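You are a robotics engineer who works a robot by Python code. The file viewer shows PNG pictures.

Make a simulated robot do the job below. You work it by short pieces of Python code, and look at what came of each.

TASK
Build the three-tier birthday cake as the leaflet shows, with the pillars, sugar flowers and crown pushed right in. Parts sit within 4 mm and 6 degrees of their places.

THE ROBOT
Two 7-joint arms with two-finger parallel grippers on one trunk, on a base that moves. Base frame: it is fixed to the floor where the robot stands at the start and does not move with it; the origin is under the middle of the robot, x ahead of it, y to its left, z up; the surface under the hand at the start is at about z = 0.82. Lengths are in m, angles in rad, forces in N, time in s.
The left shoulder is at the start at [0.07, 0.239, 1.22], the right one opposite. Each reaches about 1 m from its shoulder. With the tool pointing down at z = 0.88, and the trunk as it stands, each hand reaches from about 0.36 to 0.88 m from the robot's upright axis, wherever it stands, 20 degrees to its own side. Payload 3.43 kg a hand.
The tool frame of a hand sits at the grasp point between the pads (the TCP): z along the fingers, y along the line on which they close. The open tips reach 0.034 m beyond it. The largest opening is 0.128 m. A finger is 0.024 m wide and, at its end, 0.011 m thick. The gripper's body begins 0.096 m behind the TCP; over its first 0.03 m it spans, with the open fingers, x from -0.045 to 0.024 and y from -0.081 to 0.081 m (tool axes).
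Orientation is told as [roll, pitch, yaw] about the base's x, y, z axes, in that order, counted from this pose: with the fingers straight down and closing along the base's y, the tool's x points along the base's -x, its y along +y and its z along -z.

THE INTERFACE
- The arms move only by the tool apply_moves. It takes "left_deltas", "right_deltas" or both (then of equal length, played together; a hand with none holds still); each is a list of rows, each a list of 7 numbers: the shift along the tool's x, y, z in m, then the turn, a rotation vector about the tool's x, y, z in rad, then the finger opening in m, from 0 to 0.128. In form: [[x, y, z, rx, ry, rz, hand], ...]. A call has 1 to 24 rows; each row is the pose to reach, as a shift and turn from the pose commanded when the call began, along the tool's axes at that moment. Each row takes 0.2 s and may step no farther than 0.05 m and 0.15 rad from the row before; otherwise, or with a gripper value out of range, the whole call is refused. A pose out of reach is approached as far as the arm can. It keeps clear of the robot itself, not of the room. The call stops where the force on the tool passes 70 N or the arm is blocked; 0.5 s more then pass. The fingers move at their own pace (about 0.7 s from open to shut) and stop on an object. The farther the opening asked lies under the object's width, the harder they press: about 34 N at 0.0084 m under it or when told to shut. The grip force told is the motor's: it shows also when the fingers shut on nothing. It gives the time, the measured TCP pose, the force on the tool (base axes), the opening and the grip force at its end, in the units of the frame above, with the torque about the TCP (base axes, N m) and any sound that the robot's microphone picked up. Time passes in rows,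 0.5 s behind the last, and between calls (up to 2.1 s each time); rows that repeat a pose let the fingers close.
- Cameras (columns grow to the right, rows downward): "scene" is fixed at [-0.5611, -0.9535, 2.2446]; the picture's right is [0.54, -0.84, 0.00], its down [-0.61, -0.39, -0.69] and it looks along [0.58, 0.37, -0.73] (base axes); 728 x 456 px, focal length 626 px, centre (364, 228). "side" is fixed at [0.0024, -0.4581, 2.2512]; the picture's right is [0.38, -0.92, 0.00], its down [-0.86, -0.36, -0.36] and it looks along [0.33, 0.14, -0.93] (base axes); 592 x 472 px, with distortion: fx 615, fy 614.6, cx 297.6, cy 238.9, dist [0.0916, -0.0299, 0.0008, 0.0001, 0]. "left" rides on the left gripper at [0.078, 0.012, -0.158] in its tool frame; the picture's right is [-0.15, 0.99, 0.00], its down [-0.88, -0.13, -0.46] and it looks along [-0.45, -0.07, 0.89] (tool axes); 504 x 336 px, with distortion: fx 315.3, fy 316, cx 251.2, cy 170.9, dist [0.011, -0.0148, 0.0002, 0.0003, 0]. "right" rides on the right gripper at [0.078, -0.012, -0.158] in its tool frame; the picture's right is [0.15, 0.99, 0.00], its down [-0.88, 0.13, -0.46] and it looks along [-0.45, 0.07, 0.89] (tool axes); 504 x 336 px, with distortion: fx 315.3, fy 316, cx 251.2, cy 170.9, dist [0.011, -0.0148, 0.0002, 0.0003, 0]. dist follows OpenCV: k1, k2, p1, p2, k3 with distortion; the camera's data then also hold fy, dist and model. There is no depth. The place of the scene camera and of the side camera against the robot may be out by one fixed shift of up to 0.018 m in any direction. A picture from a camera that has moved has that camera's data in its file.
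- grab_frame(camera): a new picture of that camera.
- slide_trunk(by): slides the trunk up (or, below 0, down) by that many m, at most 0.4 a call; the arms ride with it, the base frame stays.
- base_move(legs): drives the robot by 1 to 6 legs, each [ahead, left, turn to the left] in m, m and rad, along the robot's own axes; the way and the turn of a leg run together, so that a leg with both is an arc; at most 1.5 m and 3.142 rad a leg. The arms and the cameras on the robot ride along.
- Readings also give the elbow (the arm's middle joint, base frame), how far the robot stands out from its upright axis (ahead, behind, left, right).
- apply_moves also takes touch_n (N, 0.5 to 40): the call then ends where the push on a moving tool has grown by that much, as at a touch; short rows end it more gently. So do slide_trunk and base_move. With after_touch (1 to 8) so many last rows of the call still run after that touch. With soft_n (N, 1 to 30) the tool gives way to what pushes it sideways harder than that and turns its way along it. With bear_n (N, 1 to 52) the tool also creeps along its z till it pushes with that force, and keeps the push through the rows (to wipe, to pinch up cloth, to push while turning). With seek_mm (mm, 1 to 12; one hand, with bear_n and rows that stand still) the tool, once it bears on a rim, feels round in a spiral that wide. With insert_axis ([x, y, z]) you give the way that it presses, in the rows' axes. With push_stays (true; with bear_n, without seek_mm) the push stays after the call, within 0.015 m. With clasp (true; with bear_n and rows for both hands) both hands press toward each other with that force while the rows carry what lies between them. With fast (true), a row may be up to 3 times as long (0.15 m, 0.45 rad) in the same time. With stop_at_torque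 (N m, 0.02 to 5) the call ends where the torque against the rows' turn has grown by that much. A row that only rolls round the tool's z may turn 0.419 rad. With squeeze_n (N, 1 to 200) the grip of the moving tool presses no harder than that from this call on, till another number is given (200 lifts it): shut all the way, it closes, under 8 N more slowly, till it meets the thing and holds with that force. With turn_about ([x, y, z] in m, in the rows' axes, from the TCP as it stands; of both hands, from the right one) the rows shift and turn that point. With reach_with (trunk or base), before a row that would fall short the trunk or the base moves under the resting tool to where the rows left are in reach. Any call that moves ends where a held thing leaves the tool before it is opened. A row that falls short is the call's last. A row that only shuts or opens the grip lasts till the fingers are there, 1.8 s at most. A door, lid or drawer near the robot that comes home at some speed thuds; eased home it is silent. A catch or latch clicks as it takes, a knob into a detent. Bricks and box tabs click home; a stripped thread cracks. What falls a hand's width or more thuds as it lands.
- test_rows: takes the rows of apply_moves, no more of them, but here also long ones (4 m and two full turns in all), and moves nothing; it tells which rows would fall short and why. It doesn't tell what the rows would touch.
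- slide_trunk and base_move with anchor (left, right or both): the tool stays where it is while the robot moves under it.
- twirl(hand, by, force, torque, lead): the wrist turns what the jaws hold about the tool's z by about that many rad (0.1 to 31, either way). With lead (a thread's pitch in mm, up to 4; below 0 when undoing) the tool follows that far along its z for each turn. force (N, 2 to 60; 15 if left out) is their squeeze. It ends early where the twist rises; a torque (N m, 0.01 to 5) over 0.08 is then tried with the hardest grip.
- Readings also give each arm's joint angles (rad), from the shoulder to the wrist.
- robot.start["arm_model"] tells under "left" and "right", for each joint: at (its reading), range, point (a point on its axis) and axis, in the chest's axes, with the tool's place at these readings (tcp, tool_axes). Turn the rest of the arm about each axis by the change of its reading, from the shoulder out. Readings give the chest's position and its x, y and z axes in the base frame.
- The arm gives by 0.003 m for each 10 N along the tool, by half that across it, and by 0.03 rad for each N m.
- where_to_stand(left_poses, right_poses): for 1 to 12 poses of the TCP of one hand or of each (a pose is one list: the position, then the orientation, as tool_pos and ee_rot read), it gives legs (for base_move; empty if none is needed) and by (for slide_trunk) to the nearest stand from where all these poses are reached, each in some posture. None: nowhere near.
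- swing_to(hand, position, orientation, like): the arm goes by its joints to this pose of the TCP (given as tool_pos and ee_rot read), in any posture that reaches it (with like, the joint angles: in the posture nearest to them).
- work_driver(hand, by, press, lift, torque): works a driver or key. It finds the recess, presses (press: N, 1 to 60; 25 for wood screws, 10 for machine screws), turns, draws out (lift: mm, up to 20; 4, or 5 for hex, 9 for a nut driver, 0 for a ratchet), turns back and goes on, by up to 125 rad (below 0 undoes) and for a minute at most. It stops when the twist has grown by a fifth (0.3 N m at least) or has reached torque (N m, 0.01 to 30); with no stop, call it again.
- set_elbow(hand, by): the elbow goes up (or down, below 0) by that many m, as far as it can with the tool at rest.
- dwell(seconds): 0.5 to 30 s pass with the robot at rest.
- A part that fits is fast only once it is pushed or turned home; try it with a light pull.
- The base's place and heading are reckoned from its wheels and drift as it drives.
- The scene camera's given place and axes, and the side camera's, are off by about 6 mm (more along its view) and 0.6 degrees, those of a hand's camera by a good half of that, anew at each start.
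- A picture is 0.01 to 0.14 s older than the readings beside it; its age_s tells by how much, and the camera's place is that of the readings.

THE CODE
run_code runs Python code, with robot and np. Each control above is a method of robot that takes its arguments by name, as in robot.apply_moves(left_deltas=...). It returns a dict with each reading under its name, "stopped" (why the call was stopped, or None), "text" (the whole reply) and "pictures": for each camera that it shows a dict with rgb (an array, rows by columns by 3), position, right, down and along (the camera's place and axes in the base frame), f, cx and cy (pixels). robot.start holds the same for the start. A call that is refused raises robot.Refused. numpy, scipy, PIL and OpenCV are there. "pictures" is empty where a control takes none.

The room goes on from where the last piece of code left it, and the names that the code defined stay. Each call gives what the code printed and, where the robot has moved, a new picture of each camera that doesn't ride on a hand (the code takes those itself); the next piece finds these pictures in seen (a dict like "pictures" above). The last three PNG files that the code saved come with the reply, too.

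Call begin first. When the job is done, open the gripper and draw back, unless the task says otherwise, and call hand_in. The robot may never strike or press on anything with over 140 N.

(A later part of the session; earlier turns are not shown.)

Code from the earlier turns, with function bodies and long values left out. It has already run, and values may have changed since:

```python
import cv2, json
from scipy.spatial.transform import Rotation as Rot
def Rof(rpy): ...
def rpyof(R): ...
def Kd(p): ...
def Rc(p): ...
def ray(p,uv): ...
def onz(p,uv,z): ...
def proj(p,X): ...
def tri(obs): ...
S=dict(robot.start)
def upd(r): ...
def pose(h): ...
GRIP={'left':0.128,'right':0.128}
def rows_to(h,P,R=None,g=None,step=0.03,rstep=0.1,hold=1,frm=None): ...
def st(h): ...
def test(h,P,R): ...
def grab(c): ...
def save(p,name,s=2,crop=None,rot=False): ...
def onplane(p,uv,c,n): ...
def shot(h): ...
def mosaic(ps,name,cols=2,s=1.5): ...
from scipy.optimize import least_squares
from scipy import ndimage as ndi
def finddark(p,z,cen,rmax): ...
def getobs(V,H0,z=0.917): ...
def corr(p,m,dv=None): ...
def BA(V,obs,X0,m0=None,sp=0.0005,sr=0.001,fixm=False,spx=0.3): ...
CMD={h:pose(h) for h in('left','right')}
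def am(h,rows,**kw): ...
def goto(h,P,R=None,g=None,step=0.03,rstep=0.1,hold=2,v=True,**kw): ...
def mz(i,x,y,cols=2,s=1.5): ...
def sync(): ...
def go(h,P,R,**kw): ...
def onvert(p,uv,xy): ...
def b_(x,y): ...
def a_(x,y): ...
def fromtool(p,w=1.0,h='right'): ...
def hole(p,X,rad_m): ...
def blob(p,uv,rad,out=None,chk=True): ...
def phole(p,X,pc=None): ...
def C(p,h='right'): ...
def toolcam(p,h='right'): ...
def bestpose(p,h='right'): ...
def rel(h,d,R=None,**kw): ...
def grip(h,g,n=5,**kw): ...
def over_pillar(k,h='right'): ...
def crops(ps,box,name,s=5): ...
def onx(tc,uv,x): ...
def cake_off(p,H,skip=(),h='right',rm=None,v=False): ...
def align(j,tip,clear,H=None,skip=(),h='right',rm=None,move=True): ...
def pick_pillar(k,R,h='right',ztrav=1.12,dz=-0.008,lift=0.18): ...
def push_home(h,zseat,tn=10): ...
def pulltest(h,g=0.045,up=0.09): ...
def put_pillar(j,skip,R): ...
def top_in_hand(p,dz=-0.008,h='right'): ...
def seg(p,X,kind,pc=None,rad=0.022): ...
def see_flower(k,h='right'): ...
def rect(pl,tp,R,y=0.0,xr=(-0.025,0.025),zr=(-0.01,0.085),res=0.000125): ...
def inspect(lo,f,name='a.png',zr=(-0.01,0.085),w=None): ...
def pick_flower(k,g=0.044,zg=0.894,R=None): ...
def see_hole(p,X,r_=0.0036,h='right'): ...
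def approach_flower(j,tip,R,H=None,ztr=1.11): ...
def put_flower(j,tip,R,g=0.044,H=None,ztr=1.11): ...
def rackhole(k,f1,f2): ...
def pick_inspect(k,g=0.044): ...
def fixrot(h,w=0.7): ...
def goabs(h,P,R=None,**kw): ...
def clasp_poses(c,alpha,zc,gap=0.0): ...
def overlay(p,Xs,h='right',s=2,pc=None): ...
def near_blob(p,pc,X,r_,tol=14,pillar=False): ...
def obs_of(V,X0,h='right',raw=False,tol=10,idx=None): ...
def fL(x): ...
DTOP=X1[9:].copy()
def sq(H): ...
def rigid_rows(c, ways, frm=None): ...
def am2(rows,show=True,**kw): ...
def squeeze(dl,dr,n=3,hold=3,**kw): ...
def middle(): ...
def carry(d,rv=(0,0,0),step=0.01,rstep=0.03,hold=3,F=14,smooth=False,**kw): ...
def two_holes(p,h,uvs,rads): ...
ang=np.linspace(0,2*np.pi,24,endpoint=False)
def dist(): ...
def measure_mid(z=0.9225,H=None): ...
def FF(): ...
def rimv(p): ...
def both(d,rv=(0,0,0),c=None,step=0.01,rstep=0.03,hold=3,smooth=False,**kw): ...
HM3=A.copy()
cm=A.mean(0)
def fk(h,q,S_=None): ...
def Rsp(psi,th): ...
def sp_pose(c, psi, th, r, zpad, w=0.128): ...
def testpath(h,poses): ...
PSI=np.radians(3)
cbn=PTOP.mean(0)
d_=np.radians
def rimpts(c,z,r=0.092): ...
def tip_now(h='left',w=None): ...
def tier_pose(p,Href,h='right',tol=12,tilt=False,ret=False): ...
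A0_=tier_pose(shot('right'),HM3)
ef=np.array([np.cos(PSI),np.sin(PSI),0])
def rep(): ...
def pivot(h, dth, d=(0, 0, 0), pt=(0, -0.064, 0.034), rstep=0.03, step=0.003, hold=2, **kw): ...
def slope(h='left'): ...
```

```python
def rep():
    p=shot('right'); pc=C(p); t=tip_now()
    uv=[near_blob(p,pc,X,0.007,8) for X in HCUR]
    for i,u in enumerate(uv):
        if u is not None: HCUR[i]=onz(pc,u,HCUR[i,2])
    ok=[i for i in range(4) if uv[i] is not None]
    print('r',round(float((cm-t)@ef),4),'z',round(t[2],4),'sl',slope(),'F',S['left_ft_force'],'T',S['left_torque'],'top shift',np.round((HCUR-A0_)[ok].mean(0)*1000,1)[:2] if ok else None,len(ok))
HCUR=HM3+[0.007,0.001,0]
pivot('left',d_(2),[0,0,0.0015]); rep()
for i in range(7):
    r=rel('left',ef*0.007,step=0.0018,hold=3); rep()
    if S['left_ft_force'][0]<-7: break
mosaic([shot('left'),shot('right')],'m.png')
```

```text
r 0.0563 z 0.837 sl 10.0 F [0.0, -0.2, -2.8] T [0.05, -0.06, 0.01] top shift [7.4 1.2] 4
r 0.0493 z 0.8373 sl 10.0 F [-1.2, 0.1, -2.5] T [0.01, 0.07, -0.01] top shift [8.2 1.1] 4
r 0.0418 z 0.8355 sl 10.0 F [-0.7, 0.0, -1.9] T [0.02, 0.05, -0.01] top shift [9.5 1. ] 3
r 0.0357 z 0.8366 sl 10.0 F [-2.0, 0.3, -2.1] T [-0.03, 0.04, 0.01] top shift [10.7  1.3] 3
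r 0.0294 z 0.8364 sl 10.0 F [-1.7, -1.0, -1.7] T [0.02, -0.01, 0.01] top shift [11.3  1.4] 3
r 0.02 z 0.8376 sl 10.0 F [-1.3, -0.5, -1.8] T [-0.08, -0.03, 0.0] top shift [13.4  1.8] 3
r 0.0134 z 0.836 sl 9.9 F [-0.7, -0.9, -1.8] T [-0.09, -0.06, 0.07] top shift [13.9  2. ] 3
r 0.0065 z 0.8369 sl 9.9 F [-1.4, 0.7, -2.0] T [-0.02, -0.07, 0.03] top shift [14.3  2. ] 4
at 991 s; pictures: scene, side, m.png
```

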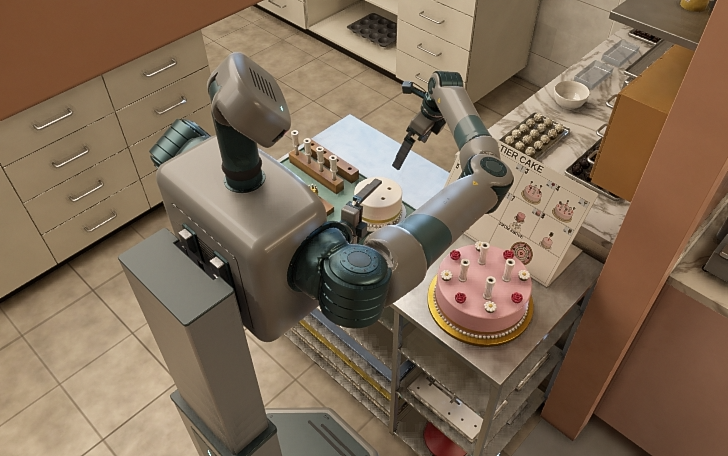

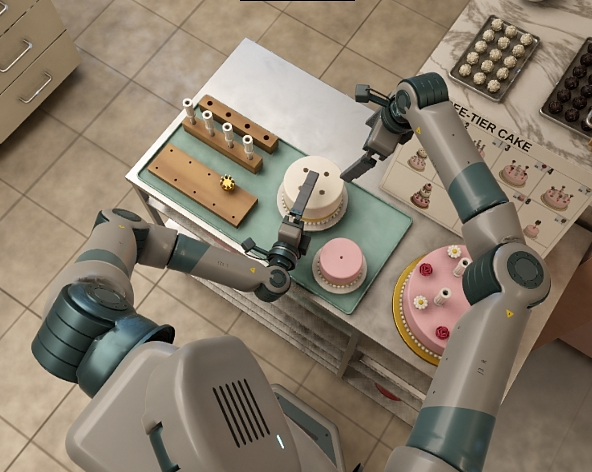

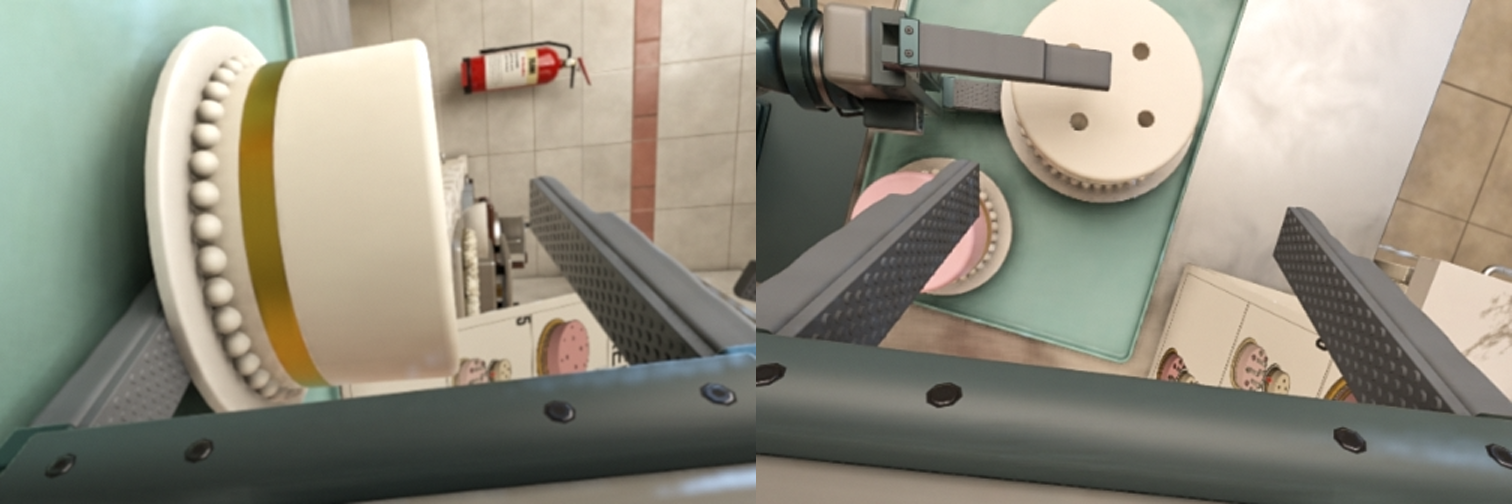

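```python
for i in range(5):
    r=rel('left',ef*0.007,step=0.0018,hold=3); rep()
    if S['left_ft_force'][0]<-5: break
a,b=shot('left'),shot('right'); mosaic([a,b],'m.png'); print(tip_now(),HCUR.mean(0))
save(b,'a.png',5,(80,0,330,160))
```

```text
r -0.0001 z 0.8357 sl 9.9 F [-1.4, 0.0, -1.9] T [-0.02, -0.07, 0.02] top shift [15.4  2.3] 3
r -0.0076 z 0.8361 sl 9.9 F [-1.3, -1.2, -1.7] T [-0.05, -0.11, 0.0] top shift [16.9  2.8] 2
r -0.0143 z 0.8369 sl 9.9 F [-0.6, 0.6, -2.0] T [-0.01, -0.08, -0.05] top shift [18.2  3. ] 2
r -0.0196 z 0.8365 sl 9.9 F [-1.7, -1.0, -2.3] T [-0.03, -0.12, 0.02] top shift [18.6  3.1] 2
r -0.0276 z 0.837 sl 9.8 F [-1.2, 0.6, -2.9] T [-0.01, -0.11, 0.0] top shift [20.   3.6] 2
[ 0.6229 -0.2315  0.837 ] [ 0.6129 -0.2301  0.9225]
at 998 s; pictures: scene, side, m.png, a.png
```

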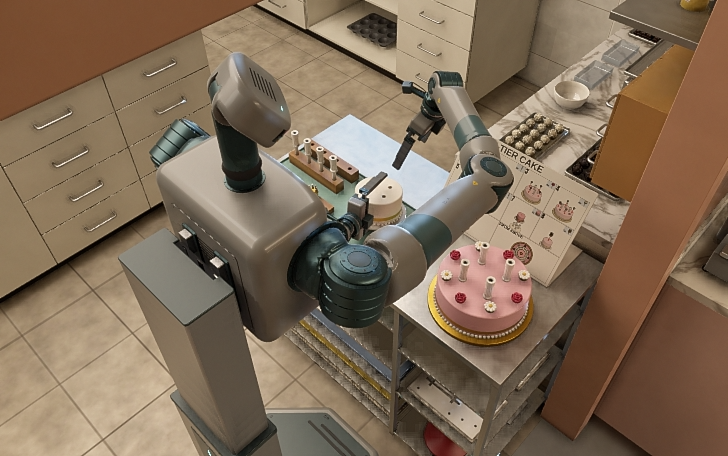

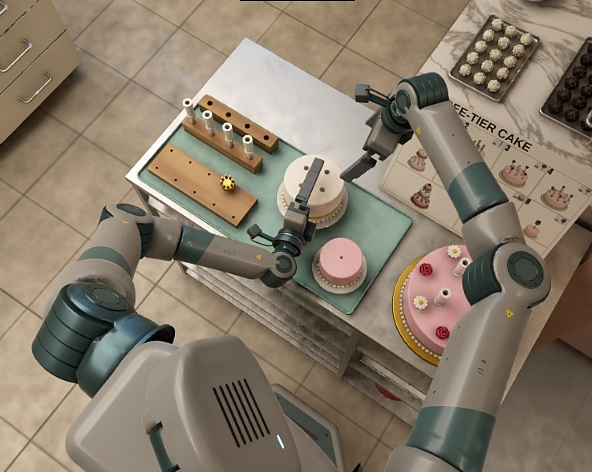

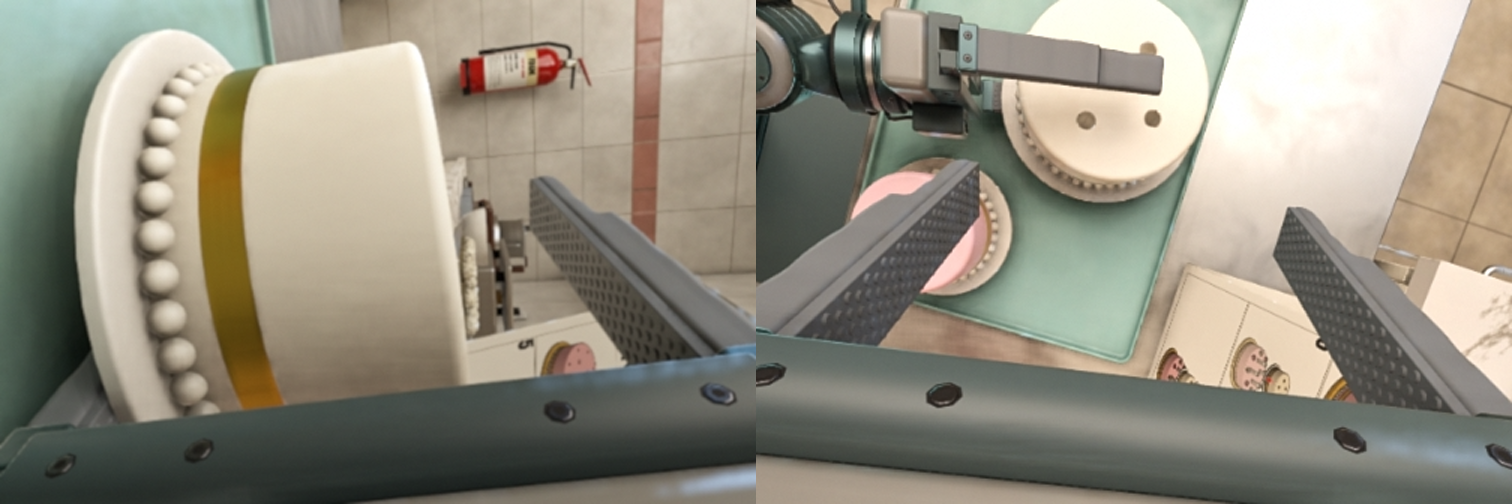

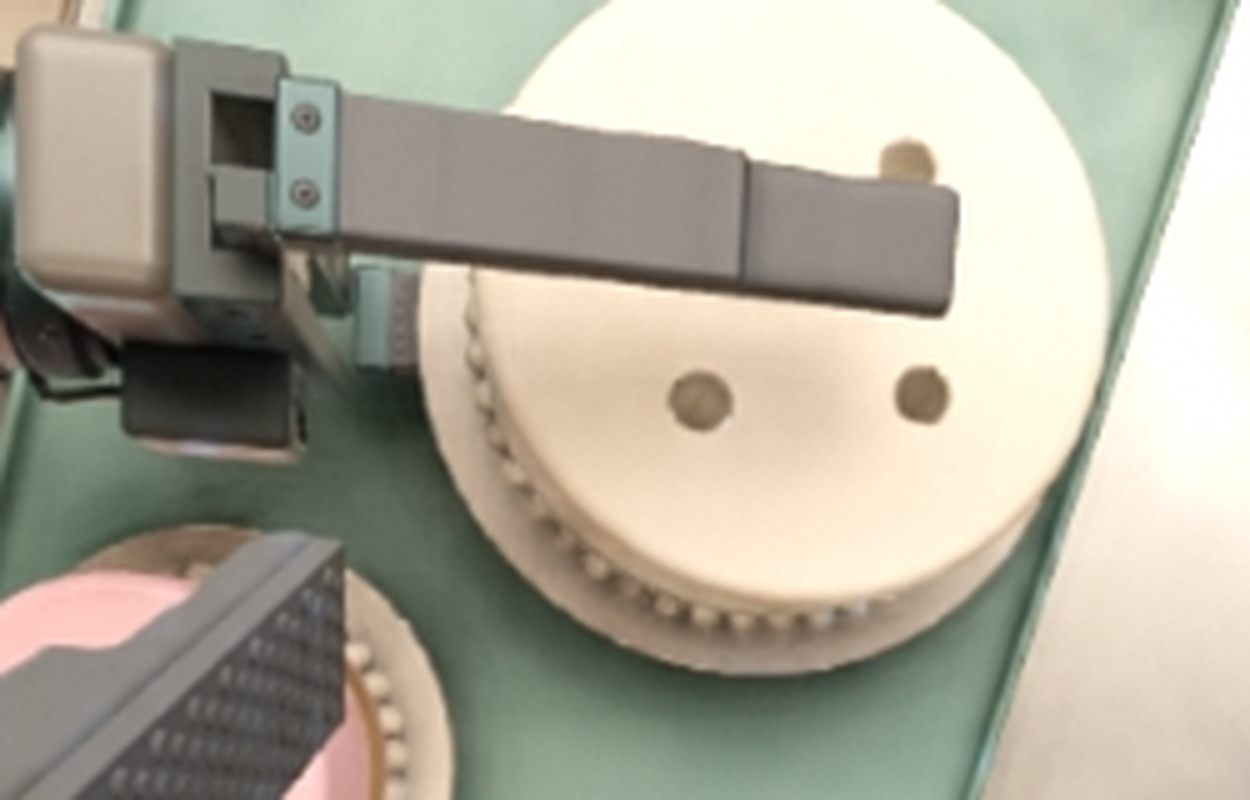

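```python
PV=(0,-0.064,0.034-0.117)
for i in range(2):
    pivot('left',d_(1.5),[0,0,0.0008],pt=PV,rstep=0.005,hold=4); print(slope(),tip_now(),S['left_ft_force'],S['left_torque'])
a=shot('left')
pivot('left',d_(6.8),[0,0,0.004],pt=PV,rstep=0.008,hold=4); print(slope(),tip_now(),S['left_ft_force'],S['left_torque'])
b=shot('left'); upd(robot.dwell(seconds=3)); print(st('left')); c=shot('left'); d=shot('right')
mosaic([a,b,c,d],'m.png')
```

```text
8.8 [ 0.6247 -0.2295  0.8395] [-1.7, 1.2, -6.2] [0.0, 0.06, -0.03]
7.2 [ 0.626  -0.2294  0.8403] [0.3, -0.9, -8.2] [0.01, 0.12, 0.0]
0.4 [ 0.6261 -0.2295  0.8599] [0.6, -0.1, -7.2] [-0.02, 0.12, -0.02]
left p=[ 0.5927 -0.2314  0.9243] rpy=[ 1.563  0.004 -1.521] F=[-0.4, -0.2, -8.6] T=[0.01, 0.1, -0.03] w=0.1282 gf=0.4 t=1009.1 stop=None
at 1009 s; pictures: scene, side, m.png
```

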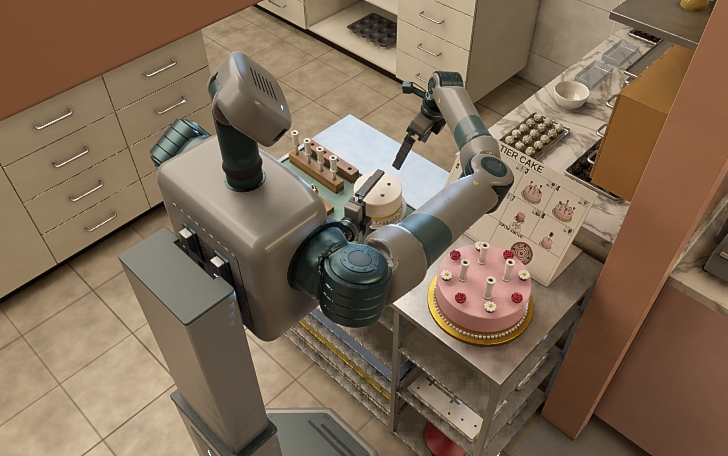

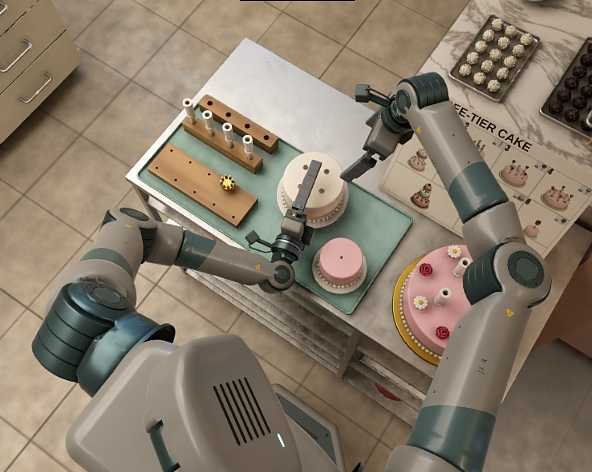

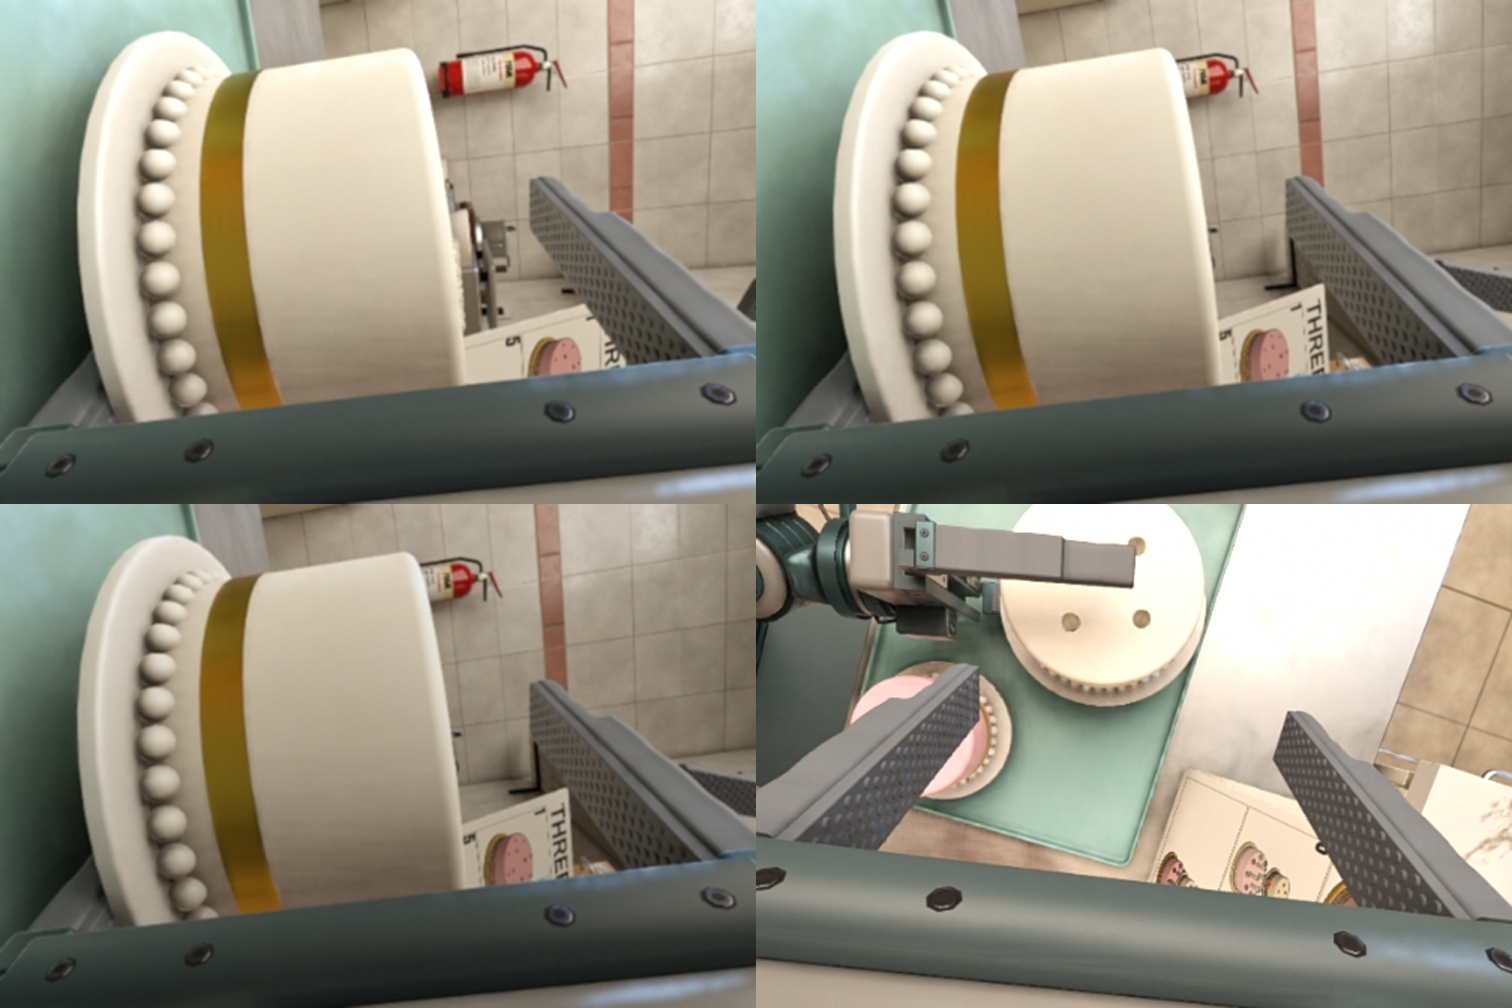

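```python
rows=[[0,-0.002*i,0,0,0,0,0.128-0.004*i] for i in range(1,9)]; rows+= [rows[-1]]*3
am('left',rows); print(st('left'),tip_now())
e=shot('left'); mosaic([c,e],'m.png')
VT=[]
for P,rpy in [([0.63,-0.33,1.12],[0,0.35,-1.6]),([0.65,-0.30,1.10],[0,0.1,-1.2]),([0.66,-0.28,1.13],[0,0.35,-2.2])]:
    goabs('right',P,Rof(rpy),hold=3); VT.append(shot('right'))
mosaic(VT,'a.png')
```

```text
left p=[ 0.592  -0.233   0.9092] rpy=[ 1.567  0.004 -1.522] F=[0.0, -0.5, -7.9] T=[0.01, 0.12, -0.03] w=0.0966 gf=4.2 t=1011.4 stop=None [ 0.6258 -0.2312  0.8608]
at 1018 s; pictures: scene, side, m.png, a.png
```

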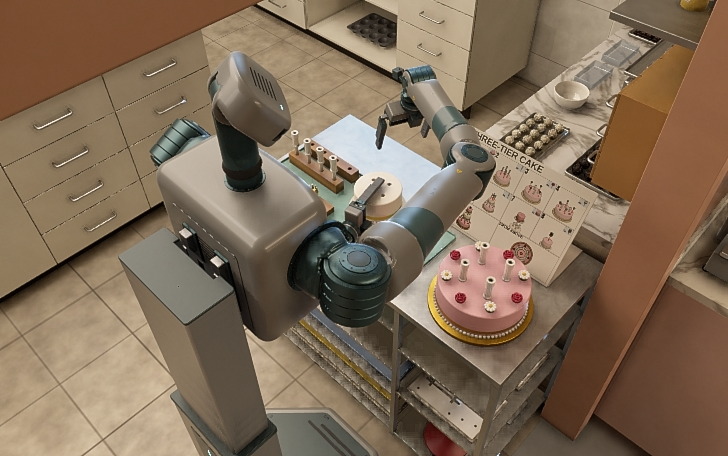

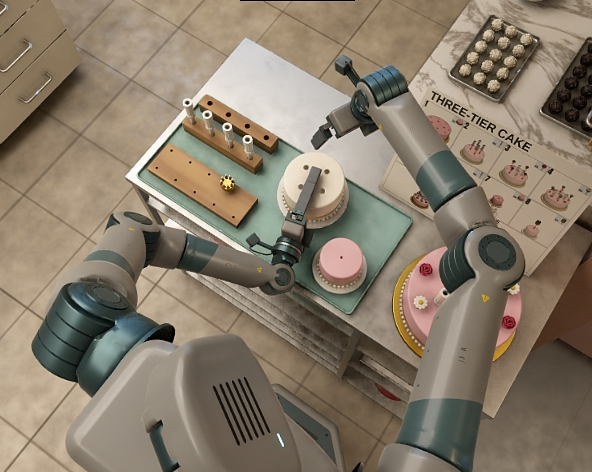

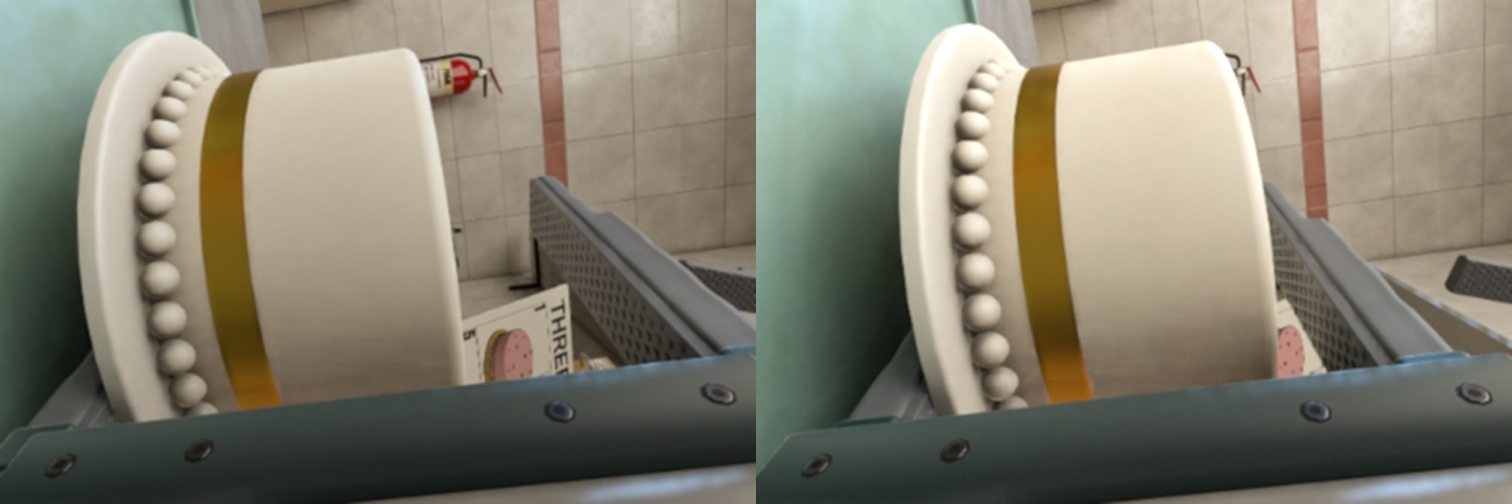

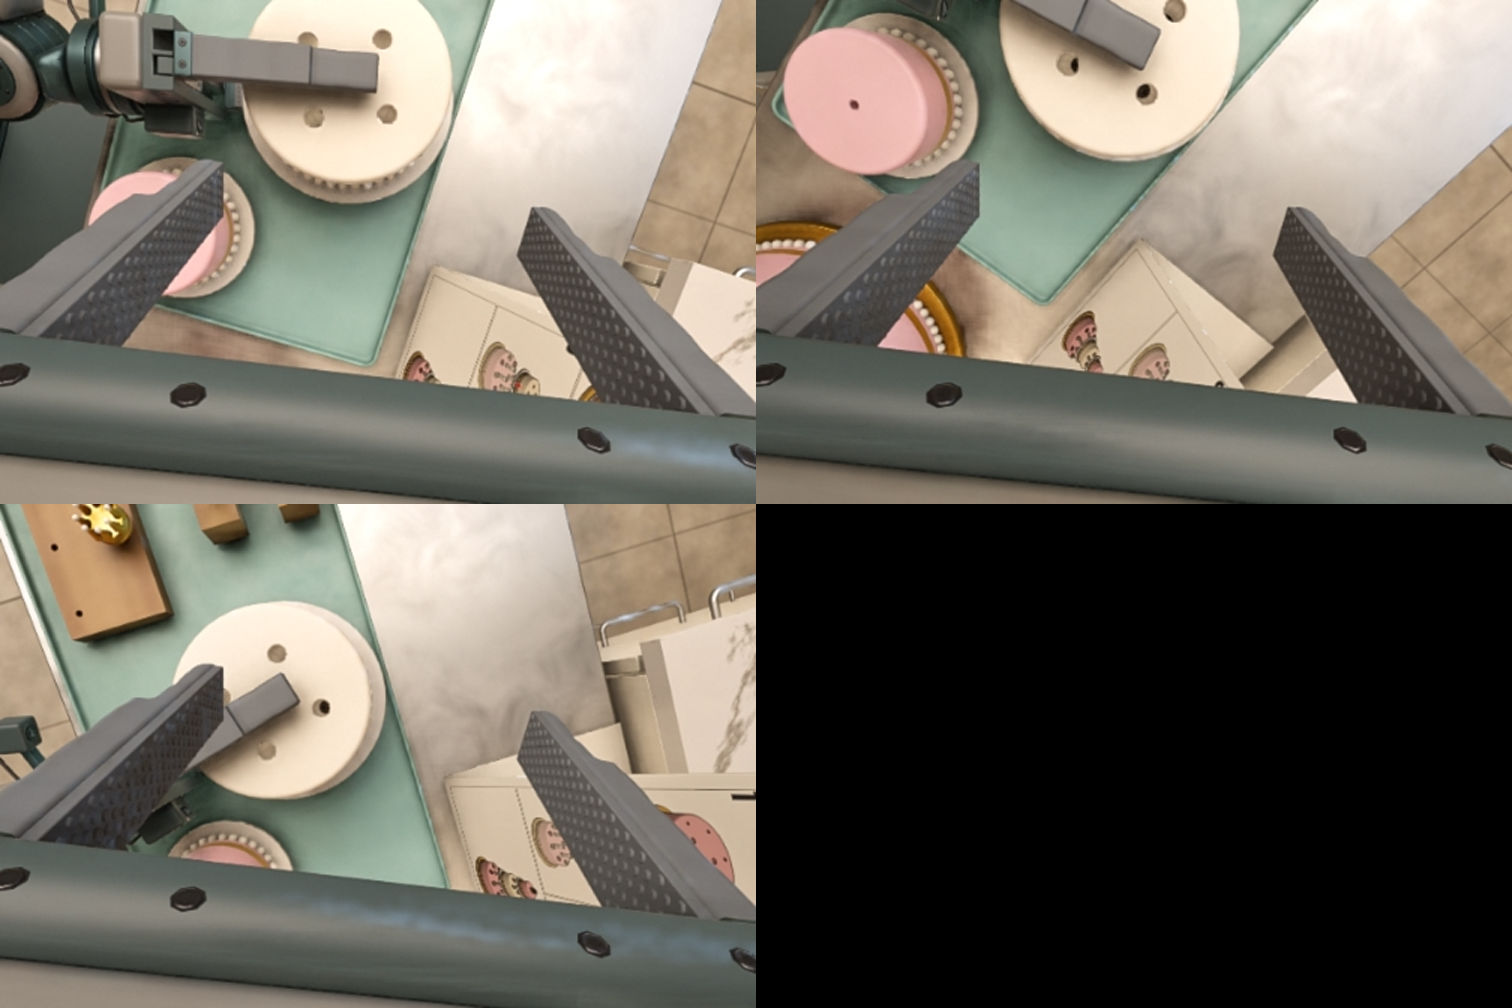

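```python
def blob2(p,uv,rad):
    g=p['rgb'].astype(float)[...,2]*0.5+p['rgb'].astype(float)[...,1]*0.5; c=np.array(uv,float)
    for it in range(4):
        an=np.linspace(0,2*np.pi,36,endpoint=False); rr=np.arange(0,rad+4,0.1)
        xs=c[0]+np.outer(np.cos(an),rr); ys=c[1]+np.outer(np.sin(an),rr)
        if xs.min()<0 or ys.min()<0 or xs.max()>503 or ys.max()>335: return None
        v=ndi.map_coordinates(g,[ys,xs],order=1); bg=np.median(v[:,-6:]); E=[]
        for i in range(36):
            b=v[i,-6:].mean()
            if b<0.85*bg: continue
            k=np.nonzero(v[i]<0.86*b)[0]
            if len(k): E.append([xs[i,k[-1]],ys[i,k[-1]]])
        if len(E)<(20 if it<3 else 29): return None
        (cx,cy),(a,b),th=cv2.fitEllipse(np.array(E,np.float32)); c=np.array([cx,cy])
    return c,max(a,b)
HLOC=HM3-HM3.mean(0)
def fit_tier(views,c0,yaw0,zsig=0.003,Rtilt=np.eye(3)):
    def pts(x): return x[:3]+HLOC@(Rtilt@Rot.from_euler('z',x[3]).as_matrix()).T
    x=np.r_[c0,yaw0]; 
    for it in range(2):
        ob=[]
        for i,p in enumerate(views):
            pc=C(p)
            for j,X in enumerate(pts(x)):
                s=315/((X-pc['position'])@pc['along']); u=proj(pc,X); b=blob2(p,u,0.007*s+(2 if it==0 else 0))
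                if b and 0.012<b[1]/s<0.017 and np.linalg.norm(b[0]-u)<8: ob.append((pc,j,b[0],i))
        s=least_squares(lambda x:np.r_[np.concatenate([(proj(pc,pts(x)[j])-u)/0.5 for pc,j,u,_ in ob]),(x[2]-c0[2])/zsig],x,x_scale=[.001,.001,.001,.01]); x=s.x
    print([(o[3],o[1]) for o in ob],'res px',np.round(s.fun[:-1]*0.5,1)); return x
upd(robot.dwell(seconds=0.5)); lp,lR=bestpose(shot('left'),'left')
c0=lp+lR@[0,-S['left_width']/2+0.0865,0.010]; print(c0)
x=fit_tier(VT,c0,0.0); print(x,np.degrees(x[3]))
for v in VT:
    try: print(fit_tier([v],x[:3],x[3],zsig=0.0002))
    except Exception as ex: print(ex)
TL=lR.T@(x[:3]-lp); print('top centre in left tool',TL); 
YOFF=55.0+np.degrees(x[3])-np.degrees(np.arctan2(lR[1,2],lR[0,2])); print('hole angle minus heading',YOFF, rpyof(lR))
rimw=x[:3]+np.c_[0.092*np.cos(ang),0.0886*np.sin(ang),np.full(24,-0.0825)]
mosaic([overlay(v,np.r_[x[:3]+HLOC,rimw],s=1.5) for v in VT]+[overlay(e,rimw,'left',1.5)],'m.png',2,1)
```

```text
[ 0.602  -0.2325  0.9467]
[(0, 1), (0, 2), (1, 2), (2, 1), (2, 2)] res px [ 0.3  0.3  0.1  0.2  0.3 -0.1 -0.2  0.1 -0.5  0. ]
[ 0.6059 -0.233   0.9483  0.0046] 0.26347395545664387
[(0, 1), (0, 2)] res px [ 0.   0.1 -0.  -0.1]
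[ 0.6057 -0.2328  0.9483  0.008 ]
[(0, 2)] res px [-0. -0.]
[ 0.6057 -0.2332  0.9483  0.0036]
[(0, 1), (0, 2)] res px [ 0.1  0.1 -0.1 -0.1]
[ 0.6064 -0.2332  0.9483  0.0081]
top centre in left tool [-0.0007  0.0398  0.0139]
hole angle minus heading 52.4662619898989 [ 1.5649  0.0061 -1.522 ]
at 1019 s; pictures: scene, side, m.png
```

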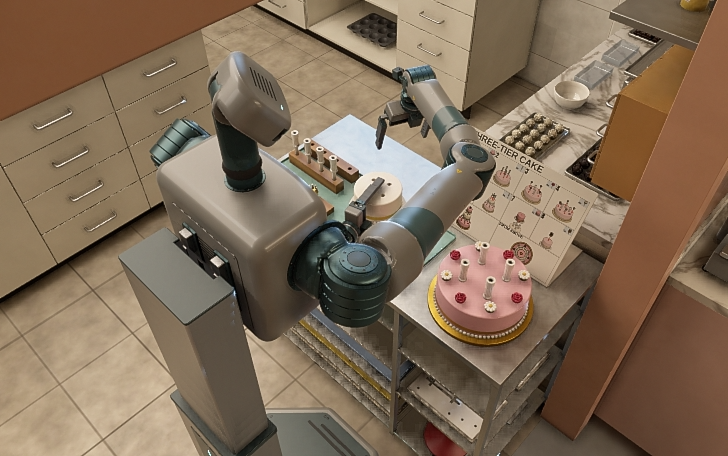

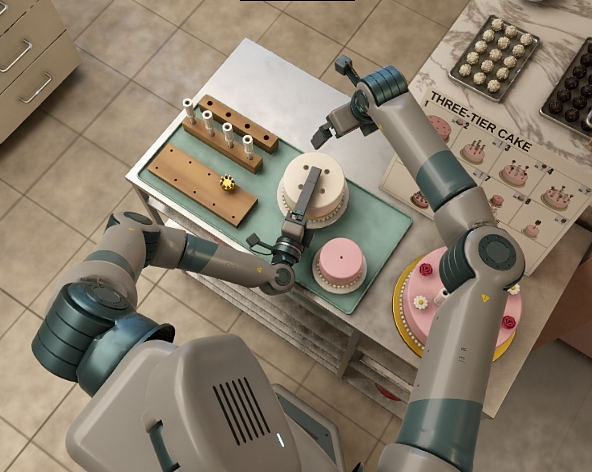

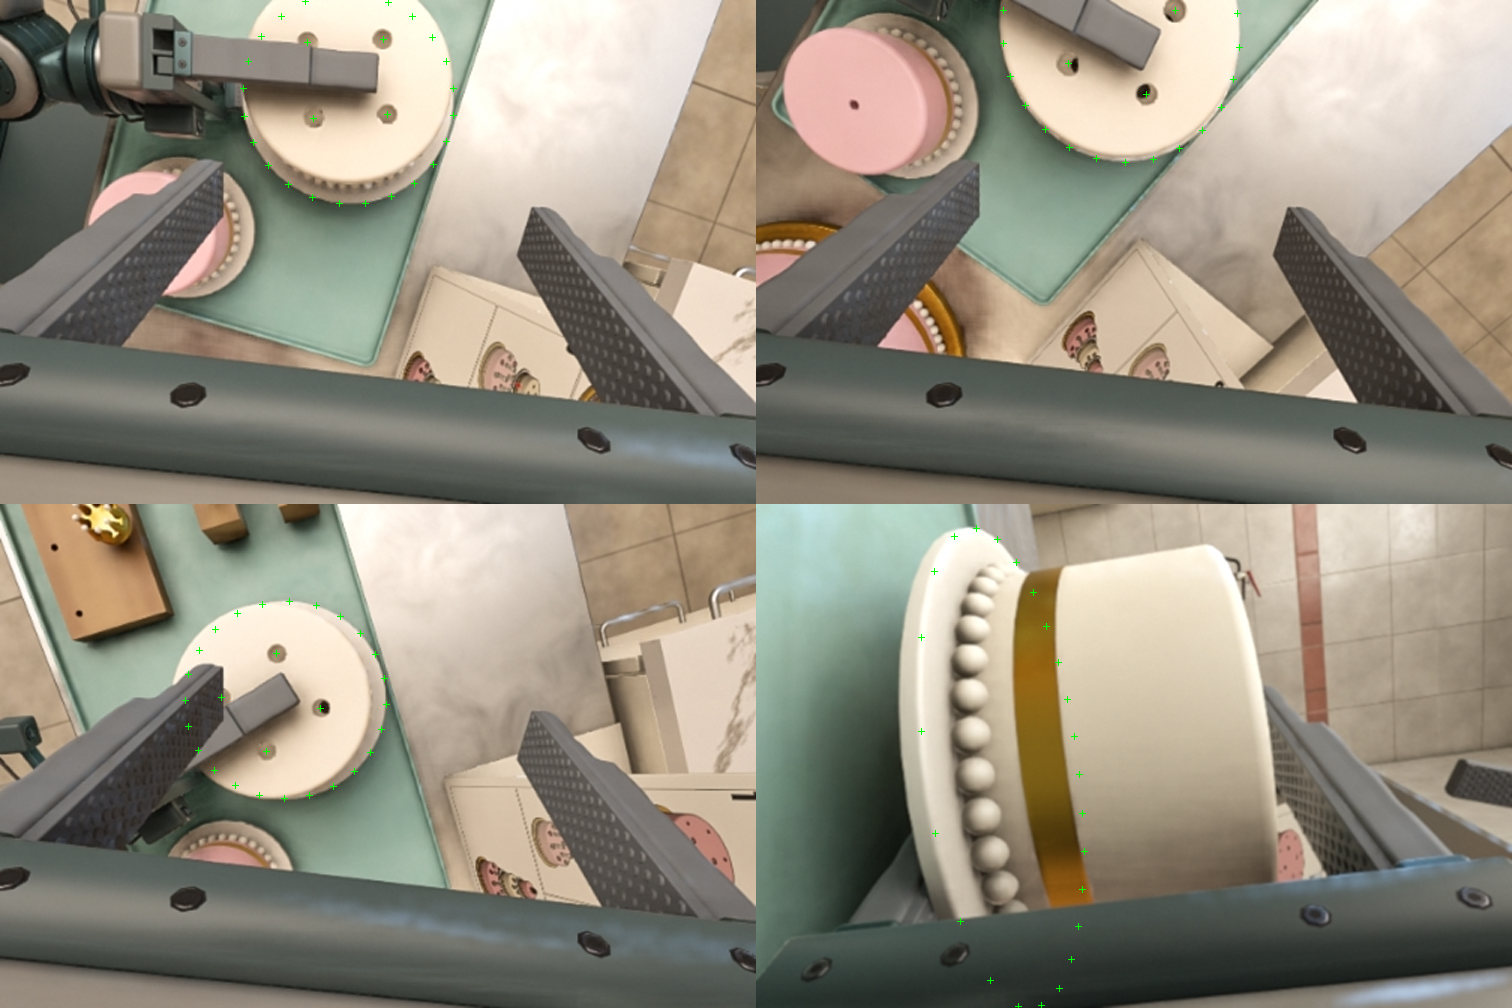

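```python
goabs('right',[0.62,-0.45,1.27],Rof([0,0.2,-1.7])); goabs('right',[0.42,-0.85,1.27],Rof([0,0.2,-1.9]))
def smooth(h,P,R=None,vmax=0.012,rmax=0.03,hold=2,pt=None,**kw):
    # eased move in calls of up to 22 rows; pt: tool point whose path is straight
    p0,R0_=CMD[h]; R=R0_ if R is None else R; P=np.array(P,float); rv=Rot.from_matrix(R0_.T@R).as_rotvec()
    N=int(max(3,np.ceil(np.linalg.norm(P-p0)/vmax*np.pi/2),np.ceil(np.linalg.norm(rv)/rmax*np.pi/2))); k=int(np.ceil(N/22)); n=int(np.ceil(N/k))
    for s_ in range(k):
        pa,Ra=CMD[h]; rows=[]
        for i in list(range(1,n+1))+[n]*hold:
            f=(s_+0.5-0.5*np.cos(np.pi*i/n))/k; p=p0+(P-p0)*f; Rr=R0_@Rot.from_rotvec(rv*f).as_matrix()
            rows.append(list(Ra.T@(p-pa))+list(Rot.from_matrix(Ra.T@Rr).as_rotvec())+[GRIP[h]])
        t=robot.test_rows(**{h+'_deltas':[[float(x) for x in r] for r in rows]})['text']
        if 'every row' not in t: raise Exception(t)
        r=am(h,rows,**kw); print(st(h)[:150])
        if r['stopped']: raise Exception('stopped')
    return r
def imdiff(a,b,box=(90,60,330,250)):
    f=lambda p:cv2.cvtColor(p['rgb'],cv2.COLOR_RGB2GRAY)[box[1]:box[3],box[0]:box[2]].astype(np.float32)
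    A_,B_=[x-cv2.GaussianBlur(x,(0,0),4) for x in(f(a),f(b))]
    return np.round(cv2.phaseCorrelate(A_,B_,cv2.createHanningWindow(A_.shape[::-1],cv2.CV_32F))[0],2)
fixrot('left')
smooth('left',CMD['left'][0]+[0,0,0.18],Rsp(PSI,0)); e2=shot('left'); print(imdiff(e,e2))
PS1=d_(32.66-YOFF); R1=Rsp(PS1,0); P1=np.r_[cbn[:2],1.04+0.0865]-R1@[TL[0],0.0385,TL[2]]; print(P1)
smooth('left',P1,R1,vmax=0.014); e3=shot('left'); print(imdiff(e,e3),tip_now(),S['left_joint angles'],S['left_elbow'])
mosaic([e2,e3],'m.png')
```

```text
left p=[ 0.5914 -0.2322  0.9977] rpy=[ 1.562  0.003 -1.523] F=[0.3, -0.1, -8.5] T=[0.0, 0.1, 0.0] w=0.0966 gf=3.9 t=1029.2 stop=None
left p=[ 0.5918 -0.2331  1.0878] rpy=[ 1.569  0.003 -1.521] F=[0.2, 0.1, -8.1] T=[0.01, 0.13, 0.03] w=0.0966 gf=4.2 t=1032.2 stop=None
[ 0.   -0.01]
[ 0.465  -0.6397  1.088 ]
left p=[ 0.5487 -0.3698  1.089 ] rpy=[ 1.57   0.003 -1.646] F=[0.2, -0.6, -8.2] T=[0.0, 0.13, -0.01] w=0.0966 gf=3.8 t=1035.8 stop=None
left p=[ 0.5074 -0.5066  1.0883] rpy=[ 1.569 -0.002 -1.777] F=[-0.7, -0.1, -8.0] T=[-0.01, 0.11, 0.0] w=0.0966 gf=4.6 t=1039.5 stop=None
left p=[ 0.467  -0.6433  1.0871] rpy=[ 1.565 -0.002 -1.911] F=[0.4, 0.5, -8.2] T=[0.08, 0.08, 0.04] w=0.0966 gf=3.9 t=1043.2 stop=None
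[-0.14  0.07] [ 0.4988 -0.6546  1.0386] [0.661, -0.047, -1.538, 1.587, -0.899, -1.449, -0.068] [0.2896, -0.2254, 1.0939]
at 1043 s; pictures: scene, side, m.png
```

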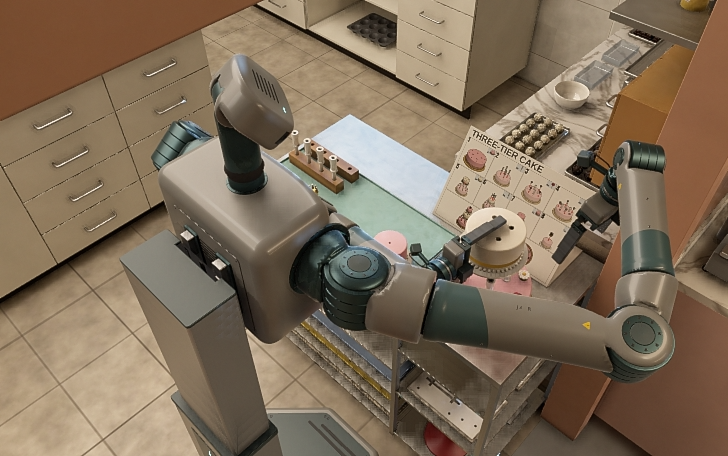

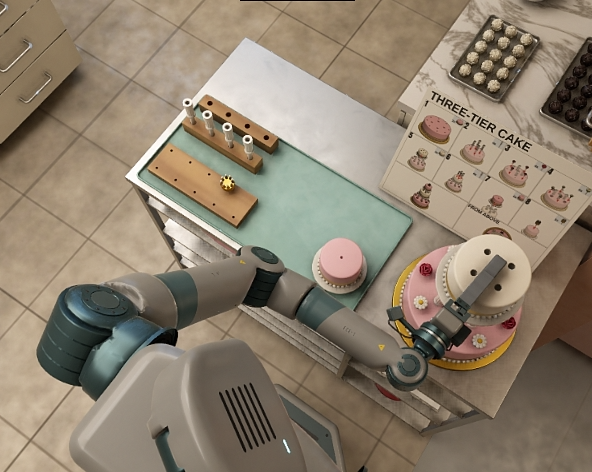

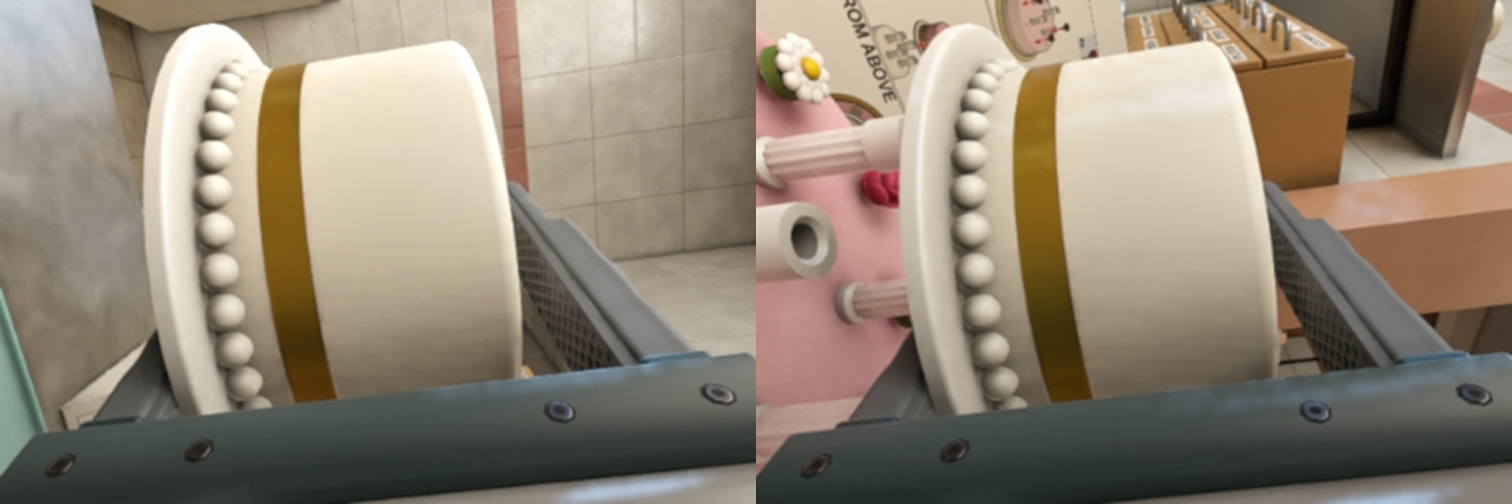

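```python
rel('left',(P1-bestpose(e3,'left')[0])*[1,1,0]+[0,0,-0.015],step=0.003,hold=3); print(st('left')[:140],tip_now())
def check_top(views):
    lp,lR=bestpose(shot('left'),'left'); c0=lp+lR@TL
    x=fit_tier(views,c0,np.arctan2(lR[1,2],lR[0,2])+d_(YOFF-55.0),zsig=0.001); offs=[]
    for p in views:
        pc=C(p)
        for j,X in enumerate(DTOP):
            b=seg(p,X,'d',pc,rad=0.011)
            if b and 0.0075<b[1]<0.012: offs.append(onz(pc,b[0],X[2])-X); print('daisy',j,np.round(offs[-1]*1000,1))
    off=np.mean(offs,0) if offs else np.zeros(3)
    print('by left arm',np.round((c0-cbn)*1000,1),'by camera',np.round((x[:3]-cbn-off)*1000,1),'yaw err',round(55+np.degrees(x[3])-32.66,2)); return x,off
VT=[]
for P,rpy in [([0.47,-0.74,1.24],[0,0.3,-1.9]),([0.53,-0.70,1.24],[0,0.3,-1.2])]:
    goabs('right',P,Rof(rpy),hold=3); VT.append(shot('right'))
x,off=check_top(VT)
Hn=x[:3]+HLOC@Rot.from_euler('z',x[3]).as_matrix().T
mosaic([overlay(v,np.r_[Hn,DTOP],s=1.5) for v in VT],'m.png',2,1)
```

```text
left p=[ 0.4641 -0.6391  1.0724] rpy=[ 1.565 -0.002 -1.911] F=[0.1, -0.3, -8.8] T=[0.0, 0.07, -0.01] w=0.0966 gf=3.7 t=1045.1 stop=None [ 0.4959 -0.6504  1.0239]
[(1, 1)] res px [-0.  0.]
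daisy 2 [ 0.5 -0.5  0. ]
by left arm [ -0.5   1.3 119. ] by camera [ -1.5   0.7 119. ] yaw err 0.24
at 1050 s; pictures: scene, side, m.png
```

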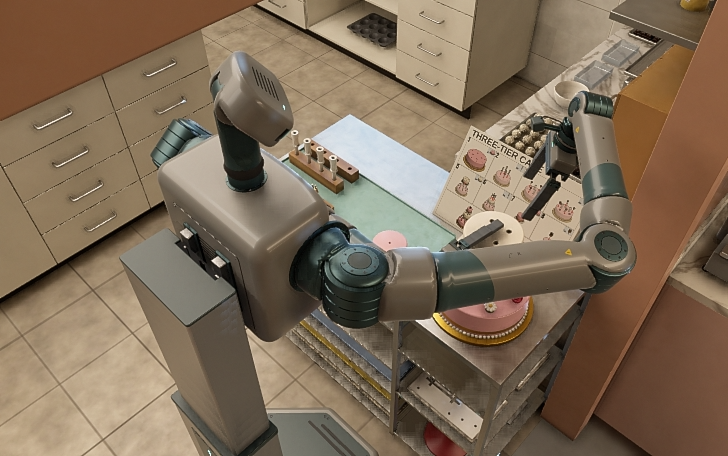

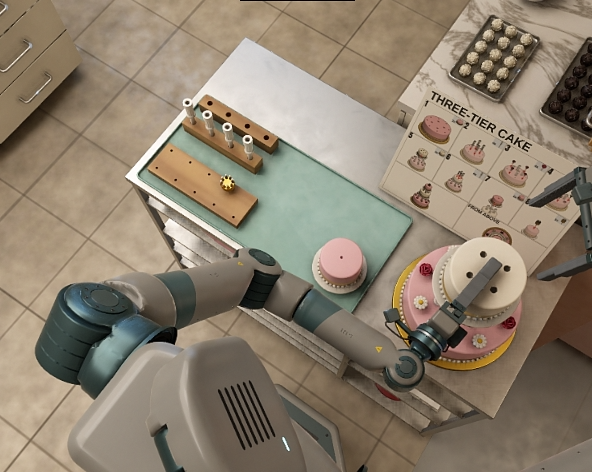

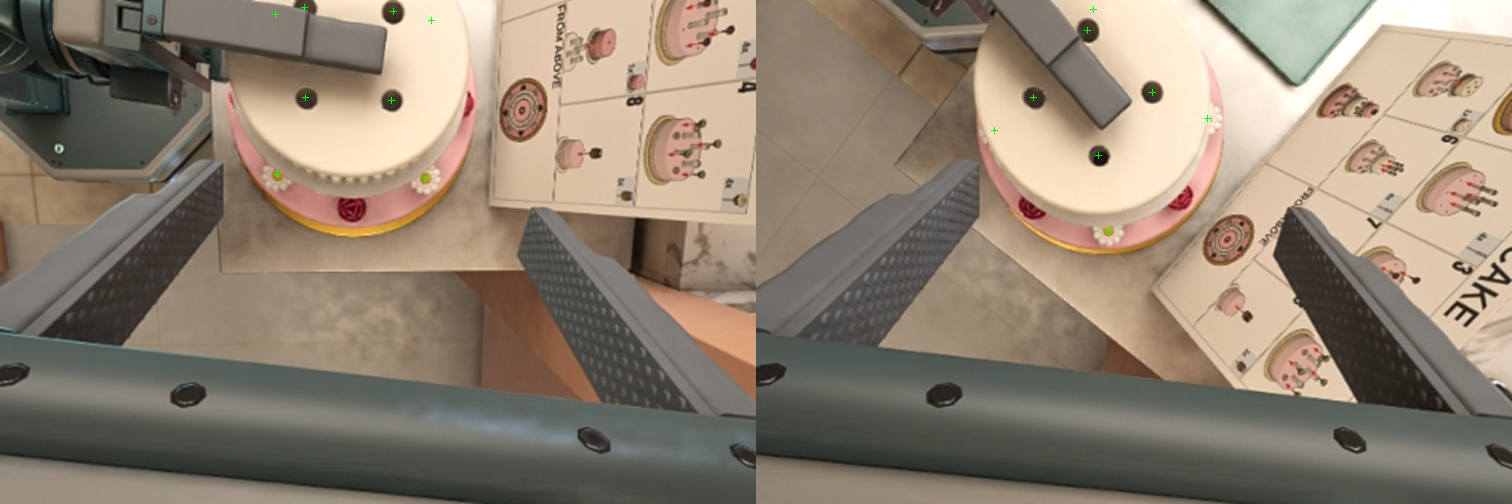

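```python
def blob3(p,uv,rad):
    b=blob(p,uv,rad,out=rad+3.5,chk=False)
    g=p['rgb'].astype(float).mean(2); 
    if b is not None and g[int(round(b[0][1])),int(round(b[0][0]))]<110 and np.linalg.norm(b[0]-uv)<6: return b
    return _blob2(p,uv,rad)
_blob2=blob2; blob2=blob3
x,off=check_top(VT)
pth=[(np.array([0.42,-0.87,1.24]),Rof([0,0,-0.6])),(np.array([0.39,-0.85,1.15]),Rsp(d_(65),d_(40))),(np.array([0.395,-0.825,1.02]),Rsp(d_(65),d_(3)))]
print(testpath('right',pth))
```

```text
[(0, 2), (0, 3), (1, 0), (1, 1), (1, 2), (1, 3)] res px [ 0.2 -0.3 -0.2 -0.4 -0.3  0.5  0.1  0.1  0.1  0.2 -0.3 -0.2]
daisy 2 [ 0.5 -0.5  0. ]
by left arm [ -0.5   1.3 119. ] by camera [ -1.3   0.6 118.8] yaw err 0.37
right hand would fall short: row 3 (row 3: joint 6, 7 at its end (1 is at the shoulder); short by 0.028 m and 0.122 rad; another posture of the arm reaches the last pose; with reach_with the robot looks for a place from which the rows are in reach)
at 1050 s; pictures: scene, side
```

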